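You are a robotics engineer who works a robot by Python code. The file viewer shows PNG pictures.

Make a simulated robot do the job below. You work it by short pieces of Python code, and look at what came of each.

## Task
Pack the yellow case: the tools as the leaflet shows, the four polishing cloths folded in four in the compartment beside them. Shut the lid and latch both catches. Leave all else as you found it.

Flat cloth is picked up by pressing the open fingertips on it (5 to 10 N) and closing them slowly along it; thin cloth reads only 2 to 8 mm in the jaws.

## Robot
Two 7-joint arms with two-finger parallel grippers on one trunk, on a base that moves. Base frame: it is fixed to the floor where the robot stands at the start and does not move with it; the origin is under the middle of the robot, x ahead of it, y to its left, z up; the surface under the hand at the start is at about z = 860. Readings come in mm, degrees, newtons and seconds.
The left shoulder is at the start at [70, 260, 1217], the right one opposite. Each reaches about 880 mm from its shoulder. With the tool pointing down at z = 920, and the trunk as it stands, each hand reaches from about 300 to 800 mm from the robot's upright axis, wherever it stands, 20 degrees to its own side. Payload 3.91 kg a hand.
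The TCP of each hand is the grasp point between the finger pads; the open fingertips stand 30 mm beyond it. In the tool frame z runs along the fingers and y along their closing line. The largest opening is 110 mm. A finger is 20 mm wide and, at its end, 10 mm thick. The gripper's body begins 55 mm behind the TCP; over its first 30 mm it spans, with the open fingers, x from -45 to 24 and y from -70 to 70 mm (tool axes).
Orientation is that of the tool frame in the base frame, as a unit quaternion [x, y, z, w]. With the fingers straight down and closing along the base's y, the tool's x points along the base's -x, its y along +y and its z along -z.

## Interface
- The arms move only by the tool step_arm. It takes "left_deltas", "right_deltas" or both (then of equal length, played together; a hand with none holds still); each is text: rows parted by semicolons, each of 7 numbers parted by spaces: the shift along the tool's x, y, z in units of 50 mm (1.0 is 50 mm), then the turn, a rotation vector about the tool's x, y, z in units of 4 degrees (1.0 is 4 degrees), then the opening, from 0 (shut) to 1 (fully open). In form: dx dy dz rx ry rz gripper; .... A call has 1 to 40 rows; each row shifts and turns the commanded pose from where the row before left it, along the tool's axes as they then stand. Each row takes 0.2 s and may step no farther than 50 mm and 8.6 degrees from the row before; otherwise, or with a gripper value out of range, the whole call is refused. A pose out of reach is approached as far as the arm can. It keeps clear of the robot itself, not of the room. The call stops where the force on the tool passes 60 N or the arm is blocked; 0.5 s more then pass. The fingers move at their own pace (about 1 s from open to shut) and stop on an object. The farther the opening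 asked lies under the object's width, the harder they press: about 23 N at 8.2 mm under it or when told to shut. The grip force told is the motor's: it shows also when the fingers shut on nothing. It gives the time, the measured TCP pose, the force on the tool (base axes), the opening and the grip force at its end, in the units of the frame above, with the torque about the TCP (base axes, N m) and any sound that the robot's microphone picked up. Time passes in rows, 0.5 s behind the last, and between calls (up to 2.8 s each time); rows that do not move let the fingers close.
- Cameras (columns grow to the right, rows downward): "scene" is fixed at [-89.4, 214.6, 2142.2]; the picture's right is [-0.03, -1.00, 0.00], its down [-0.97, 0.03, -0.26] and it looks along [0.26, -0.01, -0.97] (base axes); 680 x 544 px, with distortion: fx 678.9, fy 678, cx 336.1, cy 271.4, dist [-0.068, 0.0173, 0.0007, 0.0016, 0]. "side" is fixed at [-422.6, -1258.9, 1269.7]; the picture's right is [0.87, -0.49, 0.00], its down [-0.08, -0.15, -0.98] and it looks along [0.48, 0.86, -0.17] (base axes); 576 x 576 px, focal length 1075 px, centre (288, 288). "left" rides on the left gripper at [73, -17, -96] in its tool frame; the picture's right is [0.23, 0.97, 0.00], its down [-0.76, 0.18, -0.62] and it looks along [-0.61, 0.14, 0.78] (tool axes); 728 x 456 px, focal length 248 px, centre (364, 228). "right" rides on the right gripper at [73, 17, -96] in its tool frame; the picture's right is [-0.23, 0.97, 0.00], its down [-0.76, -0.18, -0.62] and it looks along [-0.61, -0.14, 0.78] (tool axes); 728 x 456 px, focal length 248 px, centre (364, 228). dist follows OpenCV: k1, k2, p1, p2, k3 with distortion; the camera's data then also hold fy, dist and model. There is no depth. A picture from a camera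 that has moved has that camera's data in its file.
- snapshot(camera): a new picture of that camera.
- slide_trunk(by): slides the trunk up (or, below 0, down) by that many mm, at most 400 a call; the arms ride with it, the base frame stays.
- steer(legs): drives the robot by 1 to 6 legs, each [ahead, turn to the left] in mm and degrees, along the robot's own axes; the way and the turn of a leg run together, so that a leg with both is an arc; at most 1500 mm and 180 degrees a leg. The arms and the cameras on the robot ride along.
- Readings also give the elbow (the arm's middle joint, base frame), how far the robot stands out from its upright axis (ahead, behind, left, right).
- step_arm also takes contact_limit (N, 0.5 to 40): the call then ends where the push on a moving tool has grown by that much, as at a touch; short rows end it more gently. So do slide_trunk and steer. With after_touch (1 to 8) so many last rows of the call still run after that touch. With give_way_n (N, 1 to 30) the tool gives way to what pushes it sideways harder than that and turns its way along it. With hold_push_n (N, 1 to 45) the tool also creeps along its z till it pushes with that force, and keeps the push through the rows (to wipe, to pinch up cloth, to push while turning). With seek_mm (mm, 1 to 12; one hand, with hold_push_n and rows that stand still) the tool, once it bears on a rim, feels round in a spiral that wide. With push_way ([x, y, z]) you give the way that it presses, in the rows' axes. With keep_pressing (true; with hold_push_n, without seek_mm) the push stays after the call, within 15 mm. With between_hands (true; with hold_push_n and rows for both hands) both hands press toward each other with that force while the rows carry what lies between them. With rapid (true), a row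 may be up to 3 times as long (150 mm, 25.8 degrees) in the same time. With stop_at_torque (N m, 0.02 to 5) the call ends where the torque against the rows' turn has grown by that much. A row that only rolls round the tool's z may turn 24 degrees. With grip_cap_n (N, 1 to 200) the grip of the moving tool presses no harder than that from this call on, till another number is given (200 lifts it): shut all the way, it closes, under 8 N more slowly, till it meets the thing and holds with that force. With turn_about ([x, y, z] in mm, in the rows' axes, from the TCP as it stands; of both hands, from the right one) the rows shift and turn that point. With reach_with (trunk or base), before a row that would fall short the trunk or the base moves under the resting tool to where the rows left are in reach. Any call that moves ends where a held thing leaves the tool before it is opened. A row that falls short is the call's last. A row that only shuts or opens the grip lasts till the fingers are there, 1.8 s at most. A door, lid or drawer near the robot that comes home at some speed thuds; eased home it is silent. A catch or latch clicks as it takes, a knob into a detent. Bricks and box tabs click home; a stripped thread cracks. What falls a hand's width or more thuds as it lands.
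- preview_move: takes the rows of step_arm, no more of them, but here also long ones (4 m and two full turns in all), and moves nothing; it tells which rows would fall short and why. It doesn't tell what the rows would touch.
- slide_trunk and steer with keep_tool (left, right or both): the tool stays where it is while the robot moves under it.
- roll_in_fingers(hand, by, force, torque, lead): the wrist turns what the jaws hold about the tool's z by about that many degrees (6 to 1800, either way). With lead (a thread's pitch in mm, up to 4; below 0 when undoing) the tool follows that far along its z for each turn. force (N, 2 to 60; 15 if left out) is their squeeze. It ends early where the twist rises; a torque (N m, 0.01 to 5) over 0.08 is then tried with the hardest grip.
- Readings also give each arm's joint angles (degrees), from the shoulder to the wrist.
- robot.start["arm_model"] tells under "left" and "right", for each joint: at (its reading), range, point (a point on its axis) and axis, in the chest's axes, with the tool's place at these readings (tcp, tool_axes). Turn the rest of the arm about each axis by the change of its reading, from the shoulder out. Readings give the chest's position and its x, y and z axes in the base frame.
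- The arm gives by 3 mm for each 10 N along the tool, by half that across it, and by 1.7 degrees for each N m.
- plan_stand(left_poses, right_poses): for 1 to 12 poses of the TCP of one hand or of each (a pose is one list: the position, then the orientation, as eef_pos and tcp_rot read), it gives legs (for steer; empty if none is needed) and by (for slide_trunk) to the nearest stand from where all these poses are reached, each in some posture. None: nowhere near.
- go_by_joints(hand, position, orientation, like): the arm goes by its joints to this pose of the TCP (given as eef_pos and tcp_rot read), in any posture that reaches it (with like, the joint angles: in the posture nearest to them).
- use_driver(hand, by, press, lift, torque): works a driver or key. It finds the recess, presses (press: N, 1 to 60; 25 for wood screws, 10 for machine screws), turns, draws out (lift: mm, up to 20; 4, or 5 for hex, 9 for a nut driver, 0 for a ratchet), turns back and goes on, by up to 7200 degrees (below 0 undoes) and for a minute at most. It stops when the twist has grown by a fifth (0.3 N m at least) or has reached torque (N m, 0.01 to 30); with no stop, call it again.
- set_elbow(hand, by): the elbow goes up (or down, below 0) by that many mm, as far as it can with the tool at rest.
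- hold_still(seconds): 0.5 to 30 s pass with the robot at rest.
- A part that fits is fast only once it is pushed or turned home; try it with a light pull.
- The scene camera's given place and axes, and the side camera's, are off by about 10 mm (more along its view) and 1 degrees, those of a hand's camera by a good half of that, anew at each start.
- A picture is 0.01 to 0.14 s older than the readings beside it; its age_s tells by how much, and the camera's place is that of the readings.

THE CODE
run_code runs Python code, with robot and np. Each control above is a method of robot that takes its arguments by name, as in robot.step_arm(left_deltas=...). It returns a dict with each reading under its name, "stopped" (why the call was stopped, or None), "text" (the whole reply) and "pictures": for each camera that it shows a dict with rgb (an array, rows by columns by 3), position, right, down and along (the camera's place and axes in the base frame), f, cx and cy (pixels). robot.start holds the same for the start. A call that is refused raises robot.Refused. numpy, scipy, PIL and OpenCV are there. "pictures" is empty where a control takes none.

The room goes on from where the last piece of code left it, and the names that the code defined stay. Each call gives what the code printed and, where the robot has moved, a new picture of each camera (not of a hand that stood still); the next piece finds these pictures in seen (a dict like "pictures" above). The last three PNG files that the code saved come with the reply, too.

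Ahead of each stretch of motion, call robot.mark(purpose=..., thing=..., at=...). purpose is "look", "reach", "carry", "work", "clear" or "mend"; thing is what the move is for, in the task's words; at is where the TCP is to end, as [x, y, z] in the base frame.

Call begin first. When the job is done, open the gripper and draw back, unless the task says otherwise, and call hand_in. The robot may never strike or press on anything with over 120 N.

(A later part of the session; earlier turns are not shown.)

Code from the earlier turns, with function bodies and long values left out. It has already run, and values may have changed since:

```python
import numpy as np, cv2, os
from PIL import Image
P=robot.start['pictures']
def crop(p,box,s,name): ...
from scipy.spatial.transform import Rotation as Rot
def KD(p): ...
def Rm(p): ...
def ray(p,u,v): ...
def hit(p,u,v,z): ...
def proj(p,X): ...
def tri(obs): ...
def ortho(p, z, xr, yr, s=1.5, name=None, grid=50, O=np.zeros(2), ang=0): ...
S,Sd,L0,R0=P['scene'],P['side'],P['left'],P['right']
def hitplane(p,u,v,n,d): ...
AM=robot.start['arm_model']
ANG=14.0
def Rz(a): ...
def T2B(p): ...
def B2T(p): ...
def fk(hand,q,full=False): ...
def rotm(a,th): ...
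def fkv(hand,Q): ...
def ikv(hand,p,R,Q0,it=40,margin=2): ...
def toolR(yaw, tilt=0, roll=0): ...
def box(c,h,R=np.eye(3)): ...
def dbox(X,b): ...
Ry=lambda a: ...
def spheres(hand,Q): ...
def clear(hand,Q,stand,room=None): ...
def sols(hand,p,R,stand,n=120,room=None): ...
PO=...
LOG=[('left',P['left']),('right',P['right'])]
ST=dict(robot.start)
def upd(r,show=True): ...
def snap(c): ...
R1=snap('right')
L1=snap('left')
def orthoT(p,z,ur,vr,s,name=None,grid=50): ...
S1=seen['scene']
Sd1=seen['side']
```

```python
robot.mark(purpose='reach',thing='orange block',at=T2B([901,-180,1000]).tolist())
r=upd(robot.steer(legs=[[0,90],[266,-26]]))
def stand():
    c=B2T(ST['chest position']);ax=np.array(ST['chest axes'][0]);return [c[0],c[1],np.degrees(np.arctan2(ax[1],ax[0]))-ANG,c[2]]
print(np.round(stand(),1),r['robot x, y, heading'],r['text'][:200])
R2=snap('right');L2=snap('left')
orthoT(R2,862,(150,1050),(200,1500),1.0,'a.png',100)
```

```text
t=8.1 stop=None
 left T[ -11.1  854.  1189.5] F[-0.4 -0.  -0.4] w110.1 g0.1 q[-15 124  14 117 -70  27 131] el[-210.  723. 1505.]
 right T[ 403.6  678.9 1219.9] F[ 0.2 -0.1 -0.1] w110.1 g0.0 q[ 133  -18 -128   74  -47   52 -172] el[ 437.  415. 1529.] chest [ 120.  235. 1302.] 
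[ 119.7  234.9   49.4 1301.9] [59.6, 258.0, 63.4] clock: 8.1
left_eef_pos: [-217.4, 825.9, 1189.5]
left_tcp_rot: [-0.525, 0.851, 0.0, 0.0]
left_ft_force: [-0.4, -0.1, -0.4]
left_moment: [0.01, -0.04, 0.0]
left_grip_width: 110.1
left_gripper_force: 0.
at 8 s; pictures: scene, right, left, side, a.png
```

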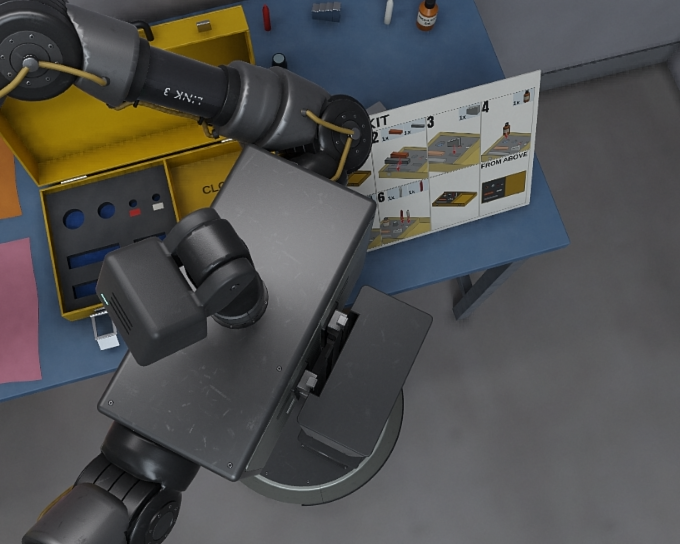

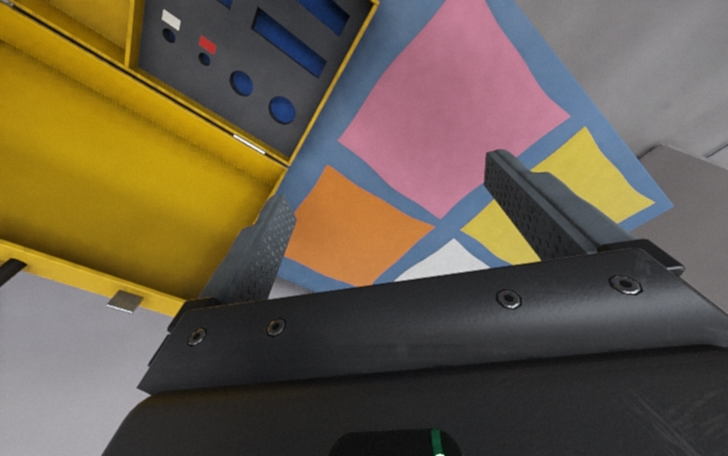

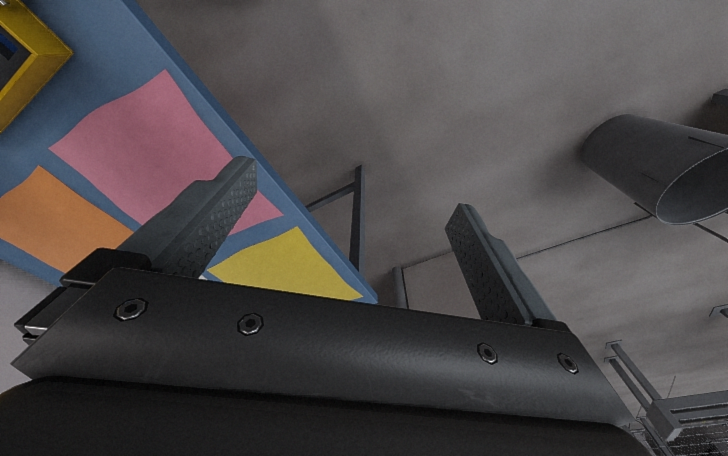

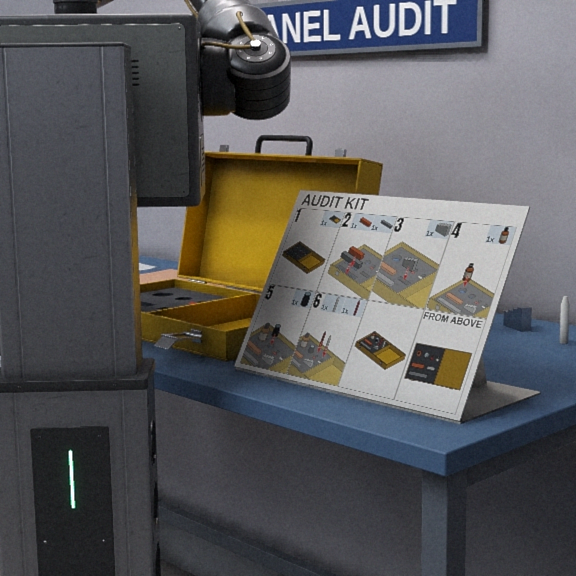

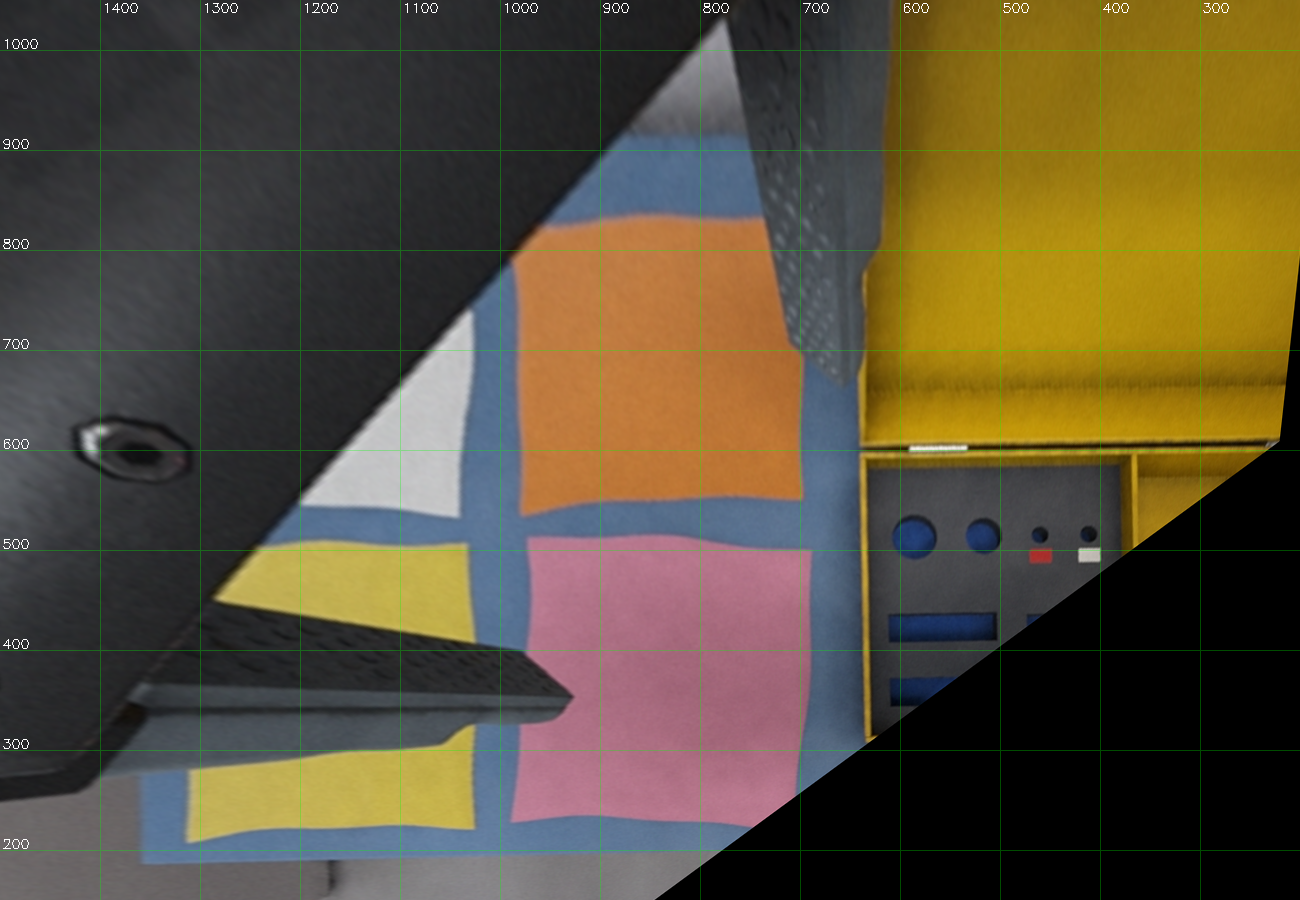

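```python
S2=seen['scene'];Sd2=seen['side']
IM={'L0':('left',L0),'L1':('left',L1),'L2':('left',L2),'R0':('right',R0),'R1':('right',R1),'R2':('right',R2),'S':('scene',S2),'S0':('scene',S1),'Sd':('side',Sd1)}
def refine(p,u,v,w=3):
    # colour structure-tensor corner
    im=cv2.GaussianBlur(p['rgb'].astype(np.float32),(0,0),0.7)
    gx=cv2.Sobel(im,cv2.CV_32F,1,0,ksize=3);gy=cv2.Sobel(im,cv2.CV_32F,0,1,ksize=3)
    c=np.array([u,v],float)
    for it in range(8):
        x0,y0=np.round(c).astype(int);xs,ys=np.meshgrid(np.arange(max(0,x0-w-2),min(im.shape[1],x0+w+3)),np.arange(max(0,y0-w-2),min(im.shape[0],y0+w+3)))
        d=np.hypot(xs-c[0],ys-c[1]);W=np.exp(-(d/(w+1))**4)*(1-np.exp(-(d/1.8)**2))
        a=(gx[ys,xs]**2).sum(-1)*W;b=(gx[ys,xs]*gy[ys,xs]).sum(-1)*W;e=(gy[ys,xs]**2).sum(-1)*W
        A=np.array([[a.sum(),b.sum()],[b.sum(),e.sum()]]);bb=np.array([(a*xs+b*ys).sum(),(b*xs+e*ys).sum()])
        c=np.linalg.solve(A+1e-6*np.eye(2),bb)
    return c
def blob(p,u,v,w=14):
    im=p['rgb'].astype(float);x0,y0=int(round(u)),int(round(v));pa=im[y0-w:y0+w+1,x0-w:x0+w+1]
    fg=im[y0-1:y0+2,x0-1:x0+2].mean((0,1));bg=np.median(pa.reshape(-1,3),0);d=fg-bg
    a=np.clip(((pa-bg)@d)/(d@d),0,1);n,lab=cv2.connectedComponents((a>.5).astype(np.uint8))
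    m=cv2.dilate((lab==lab[w,w]).astype(np.uint8),np.ones((3,3)))*a
    ys,xs=np.mgrid[-w:w+1,-w:w+1];return np.array([x0+(m*xs).sum()/m.sum(),y0+(m*ys).sum()/m.sum()])
OBS={
'P1':{'L0':(588,118),'L1':(550,102),'L2':(48,148),'R2':(338,140),'S':(29,238)},
'P2':{'R2':(441,219)},
'P3':{'R2':(571,117),'L2':(284,215)},
'P4':{'L2':(166,69),'S':(41,380)},
'O1':{'L0':(573,156),'L1':(540,137),'L2':(38,165),'R2':(328,164),'S':(21,215)},
'O2':{'L1':(720,123),'R2':(434,226)},
'O3':{'L0':(654,280),'L1':(621,251)},
'W2':{'L0':(672,279),'L1':(638,250)},
'Y1':{'R2':(461,231),'L2':(206,269)},
'Y2':{'R2':(585,126),'L2':(298,226)},
'Y3':{'R2':(655,203),'L2':(363,296)},
'TL':{'R2':(674,207)},
'bar1':{'L0':(36,190),'L1':(86,166),'R0':(383,156),'R1':(381,137)},
'bar2':{'L0':(53,203),'L1':(100,177),'R0':(394,166),'R1':(390,146)},
'bar3':{'R0':(484,80),'R1':(463,72)},
'lfTR':{'S':(541,70),'Sd':(530,206),'R0':(41,291),'R1':(132,218)},
'lfTL':{'S0':(303.5,133.5),'Sd':(299.7,189.7)},
'lfBL':{'S0':(329,263),'Sd':(235,367)},
'lfBR':{'S':(529.5,203.5),'Sd':(460,421)},
'tabFR':{'S':(569,242),'Sd':(445,455)},
'lidTR':{'S':(241,5.5),'Sd':(382,163)},
'caseBL':{'L0':(548,184),'L1':(517,160),'R2':(290,165),'S':(40,189)},
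}
OB={}
for k,d in OBS.items():
    OB[k]={}
    for n,uv in d.items():
        c=refine(IM[n][1],*uv)
        if np.linalg.norm(c-uv)>2.5: print('bad',k,n,uv,c.round(1));c=np.array(uv,float)
        OB[k][n]=c
for k,d in {'red':{'L0':(421,113),'L1':(409,98),'R2':(207,45),'S':(135,212.5)},'white':{'L0':(380,115),'L1':(377,99),'R2':(171,19),'S':(158,206)}}.items():
    OB[k]={n:blob(IM[n][1],*uv,w=(8 if n=='S' else 16)) for n,uv in d.items()}
from scipy.optimize import least_squares
CAL={c:np.zeros(6) for c in('left','right','scene','side')}
def cal(c,p,x=None):
    x=CAL[c] if x is None else x;R=Rm(p);q=dict(p)
    R2=Rot.from_rotvec(np.radians(x[3:])).as_matrix().T@R
    q['position']=p['position']+R.T@x[:3];q['right'],q['down'],q['along']=R2;return q
def runBA(OB,verbose=True):
    keys=[k for k in OB if len(OB[k])>1]
    X0=[tri([(cal(*IM[n]),*uv) for n,uv in OB[k].items()])[0] for k in keys]
    cams=list(CAL);pri={'left':[3.5]*3+[.4]*3,'right':[3.5]*3+[.4]*3,'scene':[10,10,15,1,1,1],'side':[10,10,15,1,1,1]}
    flat=[i for i,k in enumerate(keys) if k[0] in 'POWY' or k in('tabFR',)]
    def f(x):
        C={c:x[6*i:6*i+6] for i,c in enumerate(cams)};X=x[25:].reshape(-1,3);r=[]
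        cc={n:cal(c,p,C[c]) for n,(c,p) in IM.items()}
        for k,Xk in zip(keys,X):
            for n,uv in OB[k].items(): r+=list((proj(cc[n],Xk)[0]-uv)/(0.25 if k in('red','white') else 0.6))
        for c in cams: r+=list(C[c]/pri[c])
        r+=list((X[flat,2]-x[24])/1.0)
        return np.array(r)
    s=least_squares(f,np.concatenate([CAL[c] for c in cams]+[[862]]+X0),loss='soft_l1')
    sd=np.sqrt(np.diag(np.linalg.inv(s.jac.T@s.jac)))
    for i,c in enumerate(cams): CAL[c]=s.x[6*i:6*i+6];print(c,CAL[c].round(2),sd[6*i:6*i+6].round(2))
    print('table z',s.x[24],sd[24])
    X=s.x[25:].reshape(-1,3)
    for k,Xk in zip(keys,X):
        if verbose: print(k,B2T(Xk).round(1),{n:(proj(cal(*IM[n]),Xk)[0]-uv).round(1).tolist() for n,uv in OB[k].items()})
    return dict(zip(keys,X))
PT=runBA(OB)
```

```text
bad caseBL L0 (548, 184) [544.7 184.1]
bad caseBL L1 (517, 160) [513.3 158.3]
bad caseBL R2 (290, 165) [287.8 166.2]
left [ 1.31  0.31  4.09  0.56  0.03 -0.23] [2.58 2.55 2.89 0.16 0.18 0.19]
right [-8.76  4.07 -0.49  0.27 -0.5  -0.47] [3.29 3.13 2.82 0.24 0.22 0.25]
scene [ 4.71  0.52 14.46  0.26  0.94 -1.44] [7.26 7.1  4.87 0.32 0.31 0.26]
side [ 0.48 -3.94  6.86  0.05 -0.55  0.9 ] [7.87 9.05 7.47 0.37 0.31 0.44]
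table z 863.7751141501559 3.505104542312577
P1 [508.6 678.  864. ] {'L0': [-0.1, -0.1], 'L1': [-0.0, -0.1], 'L2': [0.0, 0.1], 'R2': [0.2, 0.1], 'S': [0.1, -0.2]}
P3 [237.  975.  863.8] {'R2': [0.0, 0.0], 'L2': [0.0, -0.0]}
P4 [226.  694.5 863.7] {'L2': [-0.1, 0.1], 'S': [-0.0, 0.1]}
O1 [559.6 686.2 863.6] {'L0': [0.2, 0.1], 'L1': [0.0, 0.2], 'L2': [-0.0, -0.1], 'R2': [0.1, -0.4], 'S': [0.1, -0.1]}
O2 [541.8 966.  863.8] {'L1': [-0.0, 0.0], 'R2': [0.1, -0.1]}
O3 [824.  979.  863.8] {'L0': [0.0, -0.1], 'L1': [-0.0, 0.1]}
W2 [ 821.5 1016.4  863.7] {'L0': [0.2, -0.0], 'L1': [-0.2, 0.1]}
Y1 [ 513.5 1017.5  864.1] {'R2': [-0.5, -0.2], 'L2': [0.4, 0.2]}
Y2 [ 230.6 1010.7  863.8] {'R2': [-0.1, -0.1], 'L2': [0.1, 0.1]}
Y3 [ 217.7 1290.5  863.7] {'R2': [0.1, 0.2], 'L2': [-0.1, -0.2]}
bar1 [591.  -73.1 886.3] {'L0': [0.1, 0.0], 'L1': [-0.2, 0.1], 'R0': [0.1, 0.0], 'R1': [-0.2, -0.2]}
bar2 [614.1 -65.6 886.4] {'L0': [-0.1, 0.0], 'L1': [0.2, -0.3], 'R0': [-0.1, 0.0], 'R1': [0.2, 0.2]}
bar3 [562.9  76.7 881.8] {'R0': [-0.0, 0.0], 'R1': [0.0, -0.0]}
lfTR [ 479.3 -290.4 1128.6] {'S': [-0.1, 0.0], 'Sd': [0.0, 0.1], 'R0': [0.1, 0.2], 'R1': [-0.2, -0.2]}
lfTL [ 459.3  128.2 1131.4] {'S0': [-0.0, 0.1], 'Sd': [0.1, -0.0]}
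lfBL [308.6 121.  873.2] {'S0': [0.0, -0.1], 'Sd': [-0.1, 0.0]}
lfBR [ 329.  -297.1  870.1] {'S': [-0.1, 0.2], 'Sd': [0.1, -0.1]}
tabFR [ 232.6 -353.5  863.5] {'S': [0.1, -0.1], 'Sd': [-0.1, -0.1]}
lidTR [ 704.2  174.8 1157.6] {'S': [0.0, -0.0], 'Sd': [-0.0, 0.0]}
caseBL [576.6 629.4 914.3] {'L0': [0.1, 0.8], 'L1': [-0.7, -1.6], 'R2': [-0.2, 0.0], 'S': [-2.1, 0.5]}
red [493.6 459.7 896.1] {'L0': [-0.0, 0.0], 'L1': [0.1, -0.0], 'R2': [0.0, 0.0], 'S': [0.1, -0.0]}
white [494.5 414.  896.4] {'L0': [0.1, 0.0], 'L1': [-0.1, -0.0], 'R2': [-0.0, 0.0], 'S': [0.0, 0.0]}
at 8 s; pictures: none, as the robot has not moved
```

```python
crop(S2,(520,10,680,130),7,'a.png')
Sc=cal('scene',S2)
print(B2T(hit(Sc,545,88,0)),B2T(hit(Sc,668,60,0)))
def toolpose(h,st=None):
    st=st or ST; return np.array(st[h+'_eef_pos'],float),Rot.from_quat(st[h+'_tcp_rot']).as_matrix()
def overlay(p,pts,box_,s,name=None,lines=(),col=(0,255,0)):
    im=np.array(Image.fromarray(p['rgb']).crop(box_).resize((int((box_[2]-box_[0])*s),int((box_[3]-box_[1])*s)),Image.BICUBIC))
    f=lambda X:((proj(p,X)+.5-np.array(box_[:2]))*s-.5)
    if len(pts):
        for q in f(pts): cv2.circle(im,tuple(np.round(q*16).astype(int)),40,(255,0,255),-1,cv2.LINE_AA,4)
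    for L in lines: cv2.polylines(im,[np.round(f(L)*16).astype(np.int32)],False,col,1,cv2.LINE_AA,4)
    if name: Image.fromarray(im).save(name)
    return im
for h,pp,nm in(('right',R2,'b.png'),('left',L2,'c.png')):
    t,R=toolpose(h)
    ln=[[t+R@np.array(x) for x in([10,sy*55,-50],[10,sy*55,30],[-10,sy*55,30],[-10,sy*55,-50])] for sy in(1,-1)]
    overlay(cal(h,pp),[],(170,130,630,340),3.4,nm,ln)
```

```text
[ 984.54516044 -862.66761175    0.        ] [  989.89117304 -1352.94010396     0.        ]
at 8 s; pictures: a.png, b.png, c.png
```

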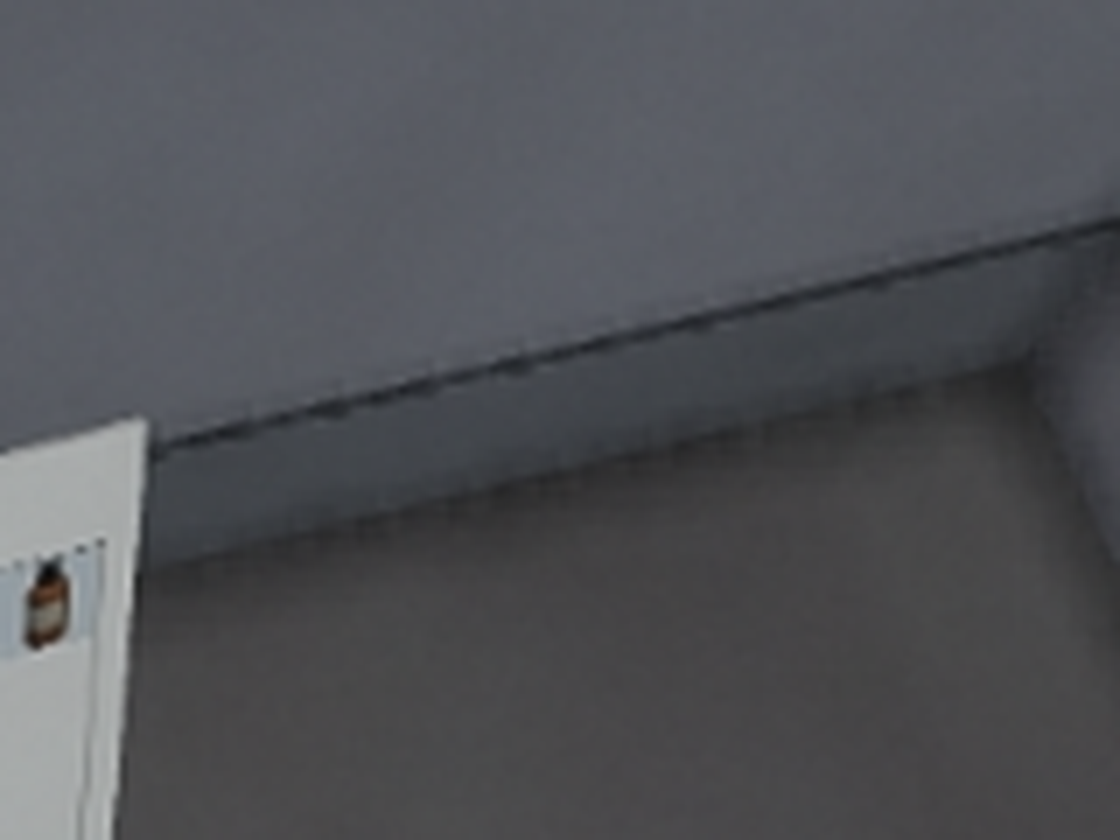

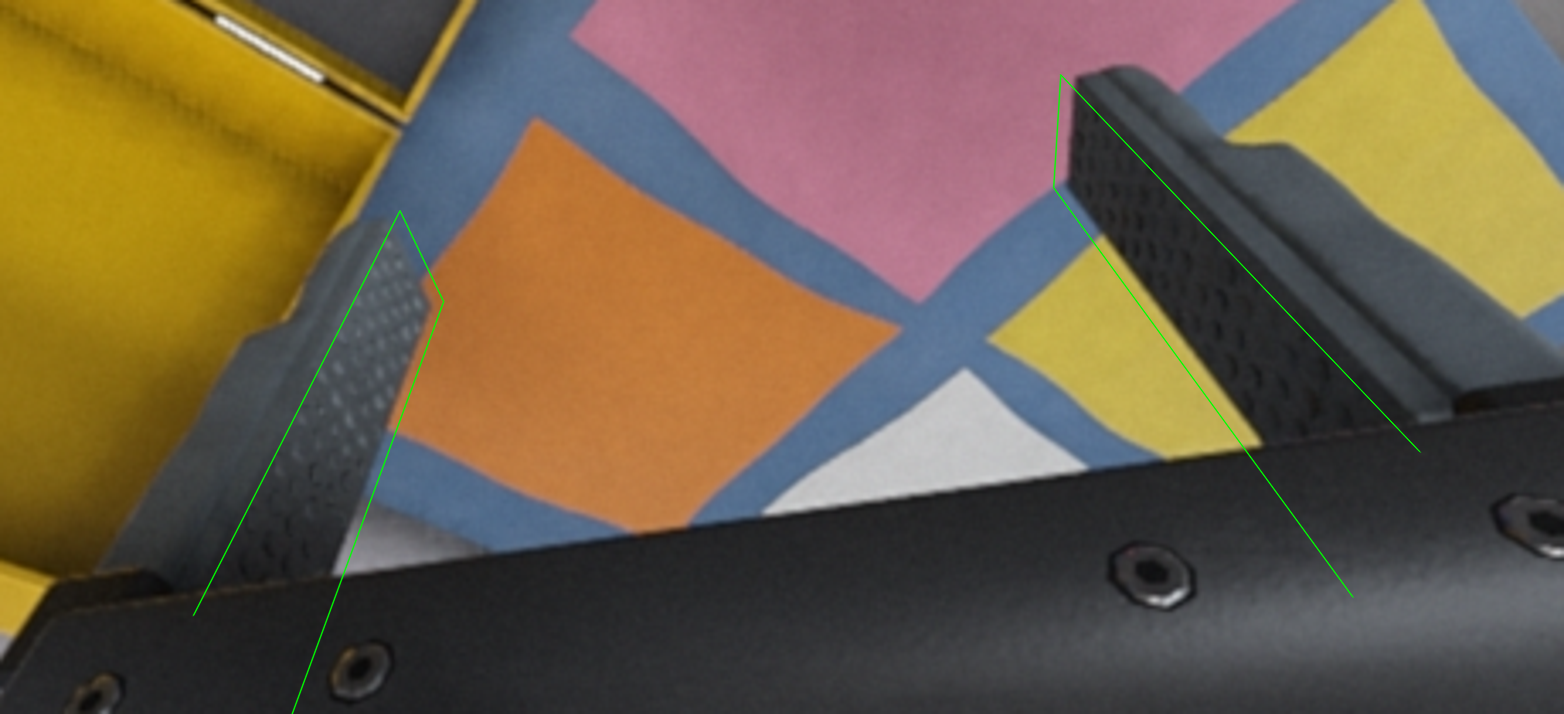

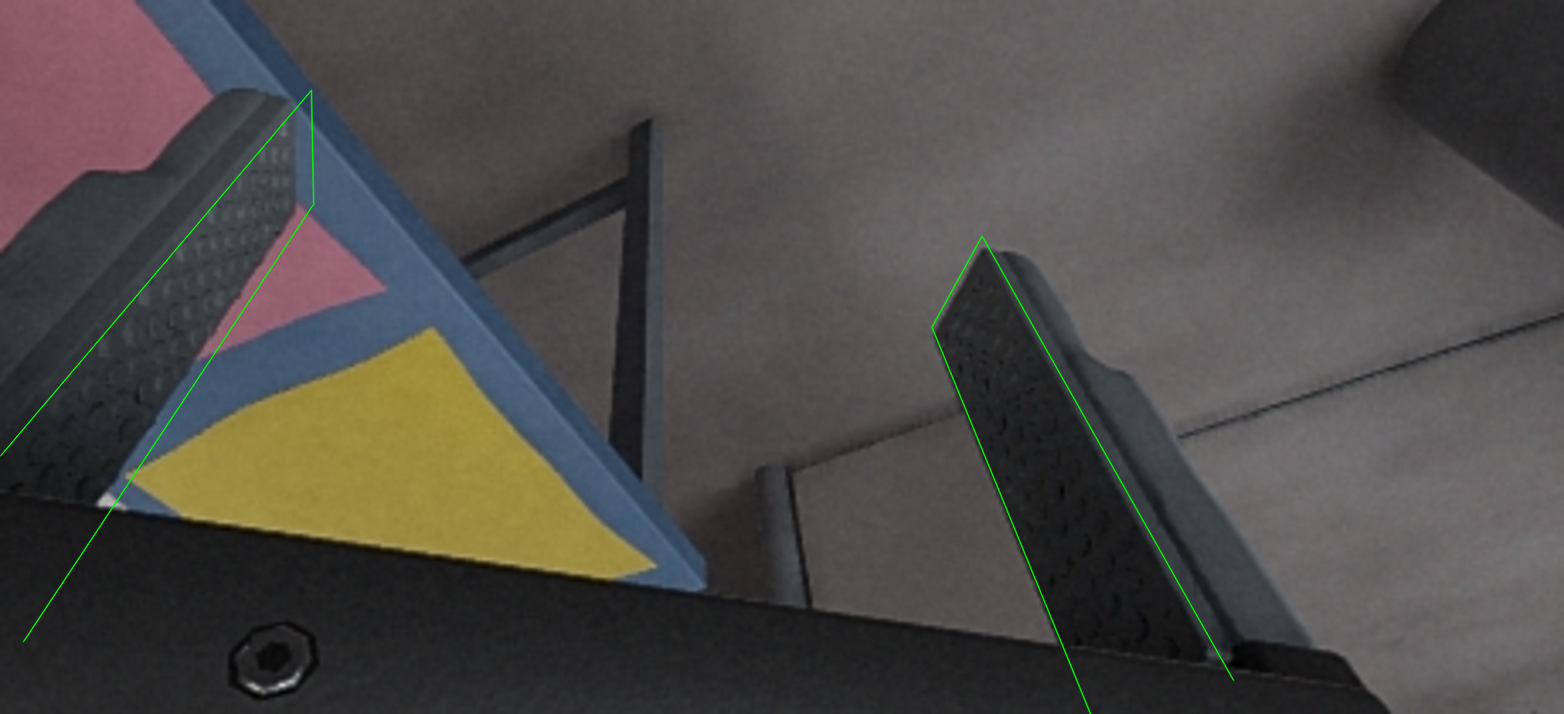

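```python
FING={'right':[((1,1),(486.1,152.6)),((-1,1),(483.8,184.4)),((1,-1),(283.8,194.9)),((-1,-1),(296.4,218.8))],
      'left':[((1,-1),(256.1,159.9)),((-1,-1),(257,190.5)),((1,1),(459.1,202.6)),((-1,1),(444.9,225.5))]}
FREF={h:(toolpose(h),pp) for h,pp in(('right',R2),('left',L2))}
def runBA(OB,verbose=True):
    keys=[k for k in OB if len(OB[k])>1]
    X0=[tri([(cal(*IM[n]),*uv) for n,uv in OB[k].items()])[0] for k in keys]
    cams=list(CAL);pri={'left':[4]*3+[.45]*3,'right':[4]*3+[.45]*3,'scene':[10,10,15,1,1,1],'side':[10,10,15,1,1,1]}
    flat=[i for i,k in enumerate(keys) if k[0] in 'POWY' or k in('tabFR',)]
    def f(x):
        C={c:x[6*i:6*i+6] for i,c in enumerate(cams)};X=x[28:].reshape(-1,3);r=[]
        cc={n:cal(c,p,C[c]) for n,(c,p) in IM.items()}
        for k,Xk in zip(keys,X):
            for n,uv in OB[k].items(): r+=list((proj(cc[n],Xk)[0]-uv)/(0.3 if k in('red','white') else 0.5))
        for c in cams: r+=list(C[c]/pri[c])
        for h in FING:
            (t,R),pp=FREF[h];q=cal(h,pp,C[h])
            for (sx,sy),uv in FING[h]: r+=list((proj(q,t+R@(x[25:28]*[sx,sy,1]))[0]-uv)/0.8)
        r+=list((x[25:28]-[10,55,30])/[.7,.5,.7])
        r+=list((X[flat,2]-x[24])/1.0)
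        return np.array(r)
    s=least_squares(f,np.concatenate([CAL[c] for c in cams]+[[862,10,55,30]]+X0),loss='soft_l1')
    sd=np.sqrt(np.diag(np.linalg.inv(s.jac.T@s.jac)))
    for i,c in enumerate(cams): CAL[c]=s.x[6*i:6*i+6];print(c,CAL[c].round(2),sd[6*i:6*i+6].round(2))
    print('table z',s.x[24].round(1),sd[24].round(1),'finger',s.x[25:28].round(1),'cost',s.cost)
    X=s.x[28:].reshape(-1,3)
    for k,Xk in zip(keys,X):
        if verbose: print(k,B2T(Xk).round(1),max(np.abs(proj(cal(*IM[n]),Xk)[0]-uv).max() for n,uv in OB[k].items()).round(1))
    return dict(zip(keys,X))
OB.pop('caseBL')
PT=runBA(OB)
Sc=cal('scene',S2);R1c=cal('right',R1)
for uv in[(160,568),(600,465),(1000,362)]: print('skirt foot',B2T(hit(Sc,520+uv[0]/7-.5,10+uv[1]/7-.5,0)).round())
print([B2T(hit(R1c,280+a/4-.5,60+b/4-.5,890)).round(1) for a,b in[(362,860),(378,882),(503,818),(488,792)]])
print('table back',[B2T(hit(R1c,280+a/4-.5,60+b/4-.5,862)).round(1) for a,b in[(275,912),(600,800),(930,690)]])
```

```text
left [ 2.06 -1.53  7.23  0.5   0.05 -0.26] [0.33 0.64 1.62 0.13 0.08 0.05]
right [-8.81  2.81  4.23  0.32 -0.4  -0.43] [0.44 0.7  1.61 0.15 0.12 0.07]
scene [ 4.32 -2.02 17.15  0.12  0.94 -1.46] [6.56 6.51 2.83 0.29 0.28 0.1 ]
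side [ 1.35 -4.23  6.1  -0.12 -0.55  1.06] [7.23 8.57 5.32 0.35 0.28 0.34]
table z 859.4 2.0 finger [ 9.1 55.3 29.9] cost 15.169603816663283
P1 [509.5 679.4 859.7] 0.3
P3 [237.6 976.9 859.4] 0.0
P4 [226.4 695.8 859.3] 0.2
O1 [560.5 687.6 859.2] 0.3
O2 [542.5 967.8 859.6] 0.2
O3 [825.8 982.  859.5] 0.1
W2 [ 823.2 1019.4  859.4] 0.1
Y1 [ 514.2 1019.4  859.9] 0.4
Y2 [ 231.1 1012.7  859.4] 0.1
Y3 [ 218.  1293.4  859.3] 0.3
bar1 [592.6 -73.2 882.1] 0.2
bar2 [615.7 -65.6 882.2] 0.3
bar3 [565.  77. 876.] 0.0
lfTR [ 481.1 -290.7 1123.8] 0.3
lfTL [ 461.1  128.3 1126.6] 0.0
lfBL [309.3 121.4 868.5] 0.1
lfBR [ 329.8 -297.3  865.4] 0.2
tabFR [ 233.2 -353.7  859.1] 0.1
lidTR [ 706.8  175.1 1151.7] 0.0
red [494.9 461.  890.4] 0.1
white [495.9 415.  890.3] 0.1
skirt foot [ 973. -846.    0.]
skirt foot [  977. -1092.     0.]
skirt foot [  986. -1325.     0.]
[array([ 894.1, -239.6,  890. ]), array([ 917.8, -239.7,  890. ]), array([ 898. , -145.8,  890. ]), array([ 873.1, -145.7,  890. ])]
table back [array([ 945.1, -333.4,  862. ]), array([939.1, -92.1, 862. ]), array([937.2, 106.5, 862. ])]
at 8 s; pictures: none, as the robot has not moved
```

```python
C=lambda n:cal(*IM[n])
crop(S2,(250,0,470,90),6,'a.png'); crop(L1,(40,220,120,290),10,'b.png')
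print('cap',B2T(tri([(C('R1'),357.2,257.5),(C('L1'),57,267)])[0]))
print('white top',B2T(tri([(C('R1'),395.7,254.5),(C('Sd'),564.8,296)])[0]),'foot',B2T(hit(C('Sd'),563.5,343,860)),B2T(hit(C('R1'),393.2,229.5,860)))
ROOM={'table':box([585,500,840],[355,850,20]),'case':box([450,402,883],[135,232,23]),
 'lid':box([645,405,1028],[30,232,130],Ry(12)),'handle':box([678,405,1172],[10,90,22]),
 'leaflet':box([395,-85,993],[5,212,152],Ry(30)),'wall':box([1065,400,1200],[100,2000,1200])}
st=stand()
def show(hand,p,R,st,n=300,k=14):
    Q,dr,db,el=sols(hand,p,R,st,n)
    o=np.argsort(Q[:,6]) if len(Q) else []
    for i in (o[np.unique(np.linspace(0,len(o)-1,k).astype(int))] if len(o) else []): print('   ',Q[i].round(),int(dr[i]),int(db[i]),el[i].round())
for p,R in(([896,-193,900],toolR(12,4)),([425,555,915],toolR(0)),([425,555,915],toolR(180))):
    print(p);show('right',p,R,st)
```

```text
cap [ 782.62938134 -215.84675457  938.6       ]
white top [ 809.62323378 -138.58206709  938.9       ] foot [ 801.45510248 -142.06504148  860.        ] [ 808.69527555 -137.2406473   860.        ]
[896, -193, 900]
    [  73.   72.  145.   36.   60.   23. -170.] 18 138 [ 699.  -50. 1247.]
    [  62.   72.  145.   26.   67.   17. -159.] 18 139 [ 691.  -59. 1231.]
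    [  44.   69.   96.    4.   69.  -39. -118.] 17 138 [ 686.  -64. 1221.]
    [ 15.  48.  69.  48.  34. -95. -73.] 14 117 [ 637.  -23. 1081.]
    [ 11.  46.  79.  53.  -6. -97. -39.] 4 115 [ 620.  -32. 1066.]
    [  8.  52.  86.  41. -50. -92.  -1.] 16 123 [ 623.  -67. 1097.]
    [ 12.  74.  31.   4. -69. -40.  30.] 17 140 [ 671.  -87. 1219.]
    [  6.  83. -40.  34. -60.  24.  81.] 17 142 [ 666. -102. 1242.]
    [ 27.  88. -77.  44. -44.  32.  98.] 17 143 [ 666. -108. 1267.]
    [  77.   89. -132.   46.  -39.   33.  103.] 17 143 [ 667. -108. 1274.]
    [  89.   89. -145.   47.  -38.   34.  104.] 17 143 [ 667. -107. 1276.]
    [-55.  94. -11.  50. -27.  36. 113.] 17 143 [ 671. -103. 1288.]
    [-64. 100. -27.  53.   5.  38. 140.] 17 142 [ 687.  -79. 1301.]
    [-64. 100. -27.  53.   5.  38. 140.] 17 142 [ 687.  -79. 1301.]
[425, 555, 915]
    [  78.    4.  -98.   95.  -82.  -13. -129.] 14 29 [ 599.  404. 1219.]
    [  78.    4.  -98.   95.  -82.  -13. -129.] 15 29 [ 599.  404. 1220.]
    [  78.    4.  -99.   95.  -81.  -12. -129.] 16 29 [ 599.  405. 1221.]
    [  79.    3. -100.   95.  -81.  -12. -129.] 17 29 [ 599.  405. 1224.]
    [  80.    3. -102.   95.  -79.  -11. -128.] 21 29 [ 599.  408. 1232.]
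    [  82.    3. -104.   96.  -77.  -10. -128.] 25 29 [ 598.  410. 1239.]
    [  86.    1. -111.   97.  -69.   -6. -125.] 46 27 [ 594.  418. 1267.]
    [  88.    1. -113.   97.  -67.   -5. -125.] 50 26 [ 592.  420. 1274.]
    [  99.   -6. -132.  100.  -47.    2. -117.] 51 15 [ 557.  442. 1340.]
    [ 102.   -9. -137.  101.  -40.    4. -114.] 50 9 [ 540.  449. 1358.]
    [ 106.  -13. -144.  101.  -31.    6. -111.] 51 1 [ 517.  457. 1376.]
    [ 106.  -14. -145.  101.  -30.    6. -111.] 51 1 [ 514.  458. 1378.]
    [ 106.  -14. -145.  101.  -30.    6. -110.] 51 0 [ 513.  459. 1379.]
    [ 106.  -14. -145.  101.  -30.    6. -110.] 50 0 [ 513.  459. 1379.]
[425, 555, 915]
    [ 78.   4. -98.  95. -82. -13.  51.] 14 29 [ 598.  404. 1219.]
    [ 78.   4. -99.  95. -82. -13.  51.] 15 29 [ 599.  404. 1220.]
    [  79.    3. -100.   95.  -80.  -12.   51.] 17 29 [ 599.  406. 1225.]
    [  80.    3. -101.   95.  -79.  -11.   51.] 19 29 [ 599.  407. 1229.]
    [  81.    3. -103.   96.  -78.  -10.   52.] 23 29 [ 598.  409. 1236.]
    [  84.    2. -107.   96.  -73.   -8.   53.] 34 28 [ 597.  413. 1252.]
    [  86.    1. -111.   97.  -69.   -6.   55.] 46 27 [ 594.  418. 1267.]
    [  88.    1. -114.   97.  -66.   -5.   56.] 51 26 [ 590.  421. 1279.]
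    [  90.   -0. -117.   98.  -63.   -4.   57.] 51 25 [ 587.  424. 1288.]
    [  91.   -1. -119.   98.  -61.   -3.   57.] 51 24 [ 585.  426. 1295.]
    [  96.   -4. -127.   99.  -52.    0.   61.] 51 19 [ 569.  436. 1324.]
    [ 102.   -9. -137.  101.  -40.    4.   66.] 50 9 [ 540.  449. 1358.]
    [ 105.  -12. -142.  101.  -34.    5.   68.] 51 4 [ 525.  455. 1370.]
    [ 106.  -14. -145.  101.  -30.    6.   70.] 51 0 [ 513.  459. 1379.]
at 8 s; pictures: a.png, b.png
```

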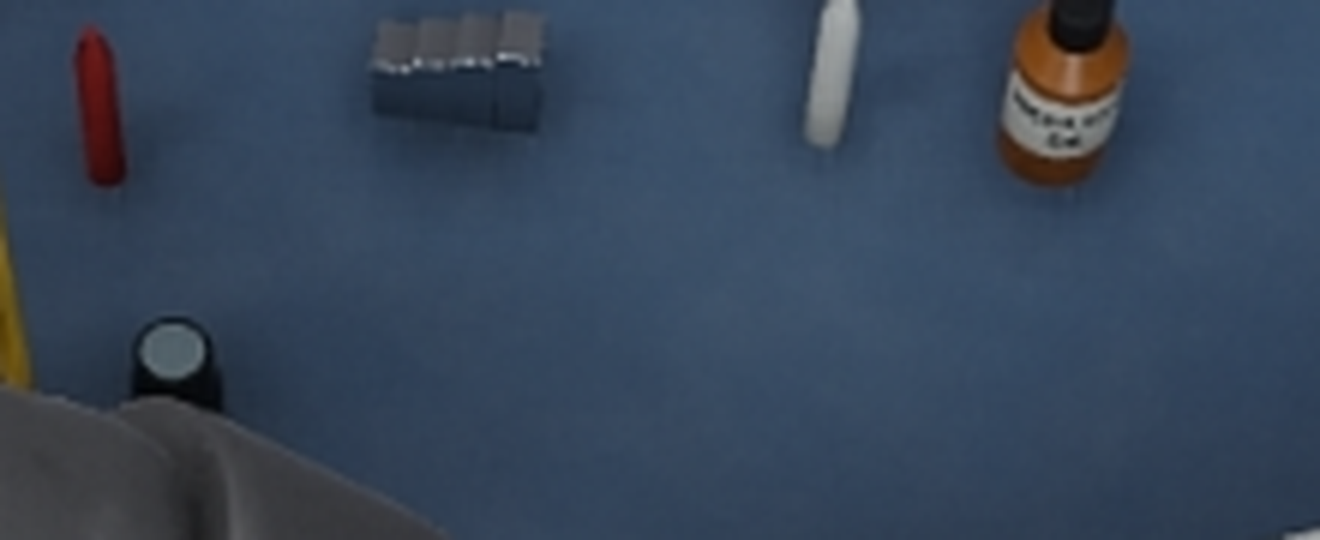

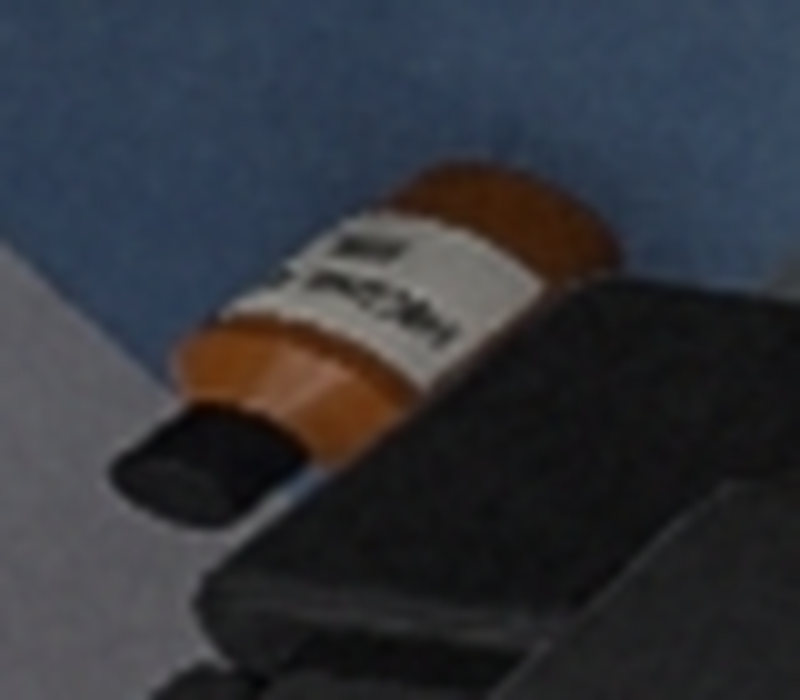

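```python
from scipy.interpolate import PchipInterpolator
def poseT(h):
    t,R=toolpose(h);return B2T(t),Rz(-ANG)@R
def ytr(R,near=0):
    e=Rot.from_matrix(R@np.diag([-1.,1,-1])).as_euler('ZYX',degrees=True)
    return np.array([e[0]+360*np.round((near-e[0])/360),-e[1],e[2]])
YAW={'left':49.,'right':49.}
def cur(h):
    p,R=poseT(h);a=ytr(R,YAW[h]);YAW[h]=a[0];return np.r_[p,a,GRIP[h]]
GRIP={'left':110.,'right':110.}
def path(h,wps,vmax=45,wmax=8.3,n=None,start=None,ease=True):
    # wps: [u,v,z,yaw,tilt,roll,opening]; None keeps the value before
    W=[cur(h) if start is None else np.array(start,float)]
    for w in wps:
        w=list(w)+[None]*(7-len(w));W.append(np.array([b if a is None else a for a,b in zip(w,W[-1])],float))
    W=np.array(W)
    d=np.maximum(np.maximum(np.linalg.norm(np.diff(W[:,:3],axis=0),axis=1)/vmax,np.linalg.norm(np.diff(W[:,3:6],axis=0),axis=1)/wmax),1e-3)
    s=np.r_[0,np.cumsum(d)];f=PchipInterpolator(s,W) if len(W)>2 else (lambda x:W[0]+np.outer(np.atleast_1d(x)/s[-1],W[1]-W[0]))
    ss=np.linspace(0,s[-1],600);Y=f(ss)
    c=np.r_[0,np.cumsum(np.maximum(np.maximum(np.linalg.norm(np.diff(Y[:,:3],axis=0),axis=1)/vmax,np.linalg.norm(np.diff(Y[:,3:6],axis=0),axis=1)/wmax),1e-9))]
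    N=n or max(1,int(np.ceil(c[-1]+(1 if ease and c[-1]>0.3 else 0))))
    w=np.ones(N)
    if ease and N>2: w[0]=.5;w[-1]=.5
    return np.vstack([W[0],f(np.interp(np.cumsum(w)/w.sum()*c[-1],c,ss))])
def rows(Y):
    out=[]
    for a,b in zip(Y[:-1],Y[1:]):
        Ra,Rb=toolR(*a[3:6]),toolR(*b[3:6])
        d=Ra.T@(b[:3]-a[:3])/50;r=np.degrees(Rot.from_matrix(Ra.T@Rb).as_rotvec())/4
        out.append(' '.join('%.5f'%x for x in np.r_[d,r,np.clip(b[6]/110,0,1)]))
    return '; '.join(out)
def sim(h,Y,q=None,st=None,every=3,room=None):
    st=st or stand();q=np.array([ST[h+'_joint angles'] if q is None else q],float);o=[]
    for i,y in enumerate(Y):
        q,ok=ikv(h,Rz(-st[2])@(y[:3]-[st[0],st[1],st[3]]),Rz(-st[2])@toolR(*y[3:6]),q,it=8,margin=0.5)
        dr,db,el=clear(h,q,st,room);o.append(dr[0])
        if every and(i%every==0 or i==len(Y)-1 or not ok[0]): print(i,y[:6].round(),q[0].round(),ok[0],int(dr[0]),int(db[0]),el[0].round())
    return q[0],min(o)
def prev(h,Y):
    return robot.preview_move(**{h+'_deltas':rows(Y)})['text']
def run(h,Y,show=True,**kw):
    r=robot.step_arm(**{h+'_deltas':rows(Y)},**kw);upd(r,h if show else False)
    YAW[h]=Y[-1][3];GRIP[h]=Y[-1][6]
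    if h in r['pictures']: LOG.append((h,r['pictures'][h]))
    return r
def mark(purpose,thing,at): robot.mark(purpose=purpose,thing=thing,at=[round(float(x),1) for x in T2B(at[:3])])
Y=path('right',[[500,540,1235,-40],[690,330,1265,-140],[790,60,1245,-240],[850,-150,1110,-320,3],[870,-195,1000,-348,5]])
print(len(Y));sim('right',Y)
print(prev('right',Y[:41]))
```

```text
50
0 [ 404.  679. 1220.   49.    0.    0.] [ 133.  -18. -129.   74.  -46.   52. -172.] True 145 -24 [ 436.  413. 1530.]
3 [ 420.  651. 1222.   29.    0.    0.] [ 133.  -11. -123.   81.  -53.   47. -153.] True 145 -11 [ 470.  397. 1537.]
6 [ 445.  614. 1226.    4.    0.    0.] [ 132.   -3. -118.   90.  -60.   42. -130.] True 145 4 [ 514.  371. 1541.]
9 [ 475.  573. 1231.  -21.    0.    0.] [ 131.    5. -114.   98.  -65.   38. -107.] True 145 22 [ 558.  339. 1541.]
12 [ 509.  529. 1236.  -46.    0.    0.] [ 131.   13. -111.  105.  -69.   36.  -84.] True 143 39 [ 597.  299. 1540.]
15 [ 554.  482. 1245.  -71.    0.    0.] [ 132.   23. -112.  110.  -73.   35.  -65.] True 109 58 [ 632.  248. 1536.]
18 [ 608.  430. 1255.  -96.    0.    0.] [ 135.   32. -114.  112.  -78.   35.  -49.] True 103 76 [ 658.  189. 1530.]
21 [ 659.  375. 1263. -120.    0.    0.] [ 139.   41. -118.  112.  -84.   35.  -36.] True 110 93 [ 673.  131. 1520.]
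24 [ 697.  317. 1265. -145.    0.    0.] [ 147.   47. -129.  113.  -84.   36.  -21.] True 113 104 [ 669.   74. 1522.]
27 [ 726.  253. 1263. -170.    0.    0.] [ 158.   52. -143.  113.  -83.   35.   -6.] True 113 113 [ 657.   18. 1520.]
28 [ 734.  231. 1262. -178.    0.    0.] [ 161.   54. -146.  114.  -84.   34.    0.] False 114 116 [ 654.    2. 1516.]
29 [ 742.  208. 1260. -187.    0.    0.] [ 161.   56. -146.  115.  -84.   32.    9.] False 110 119 [ 658.   -7. 1506.]
30 [ 750.  185. 1259. -195.    0.    0.] [ 161.   58. -146.  116.  -84.   30.   17.] False 108 121 [ 661.  -13. 1496.]
31 [ 758.  162. 1257. -203.    0.    0.] [ 160.   60. -146.  115.  -84.   29.   24.] False 107 123 [ 665.  -18. 1487.]
32 [ 765.  138. 1254. -212.    0.    0.] [ 159.   61. -146.  114.  -84.   27.   31.] False 108 125 [ 670.  -21. 1477.]
33 [ 773.  115. 1252. -220.    0.    0.] [ 157.   63. -146.  112.  -84.   25.   36.] False 106 126 [ 675.  -22. 1467.]
34 [ 780.   92. 1249. -228.    0.    0.] [ 154.   64. -146.  106.  -84.   24.   39.] False 100 127 [ 681.  -20. 1456.]
35 [ 787.   70. 1246. -236.    0.    0.] [ 150.   60. -146.   97.  -84.   26.   40.] False 76 123 [ 687.    6. 1465.]
36 [ 794.   48. 1243. -245.    0.    0.] [ 170.   67. -146.  125.  -84.   24.   72.] False 113 131 [ 658.  -62. 1459.]
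37 [ 801.   25. 1237. -253.    0.    0.] [ 170.   65. -146.  129.  -84.   26.   84.] False 110 129 [ 655.  -57. 1469.]
38 [ 807.    1. 1228. -261.    0.    0.] [ 170.   64. -146.  131.  -84.   27.   94.] False 109 128 [ 653.  -53. 1477.]
39 [ 813.  -23. 1217. -269.    1.    0.] [ 170.   60. -146.  134.  -84.   30.  107.] False 114 123 [ 645.  -41. 1499.]
40 [ 820.  -46. 1203. -278.    1.    0.] [ 170.   58. -146.  131.  -84.   33.  114.] False 126 121 [ 642.  -36. 1509.]
41 [ 826.  -69. 1188. -286.    1.    0.] [ 170.   57. -146.  125.  -84.   35.  118.] False 132 120 [ 640.  -34. 1512.]
42 [ 832.  -91. 1171. -294.    2.    0.] [ 170.   59. -146.  126.  -84.   34.  127.] False 126 122 [ 643.  -37. 1506.]
43 [ 837. -112. 1152. -303.    2.    0.] [ 170.   60. -146.  127.  -84.   33.  135.] False 120 123 [ 645.  -42. 1499.]
44 [ 843. -131. 1133. -311.    3.    0.] [ 170.   80. -146.   69.  -84.   10.   77.] False -50 140 [ 670.  -92. 1376.]
45 [ 849. -148. 1112. -319.    3.    0.] [ 44. 110. -56.  72. -82.  18.  66.] True 44 138 [ 600. -165. 1389.]
48 [ 867. -189. 1019. -344.    5.    0.] [ 55. 104. -81.  63. -66.  19.  87.] True 44 142 [ 615. -163. 1342.]
49 [ 870. -195. 1000. -348.    5.    0.] [ 57. 103. -86.  61. -63.  20.  91.] True 44 142 [ 619. -160. 1334.]
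right hand would fall short: row 28, 29, 30, 31, 32, 33, 34, 35, 36, 37, 38 (row 28: joint 3, 5 at its end (1 is at the shoulder); short by 8.0 mm and 2.0 degrees; another posture of the arm reaches the last pose; with reach_with the robot looks for a place from which the rows are in reach)
at 8 s; pictures: scene, side
```

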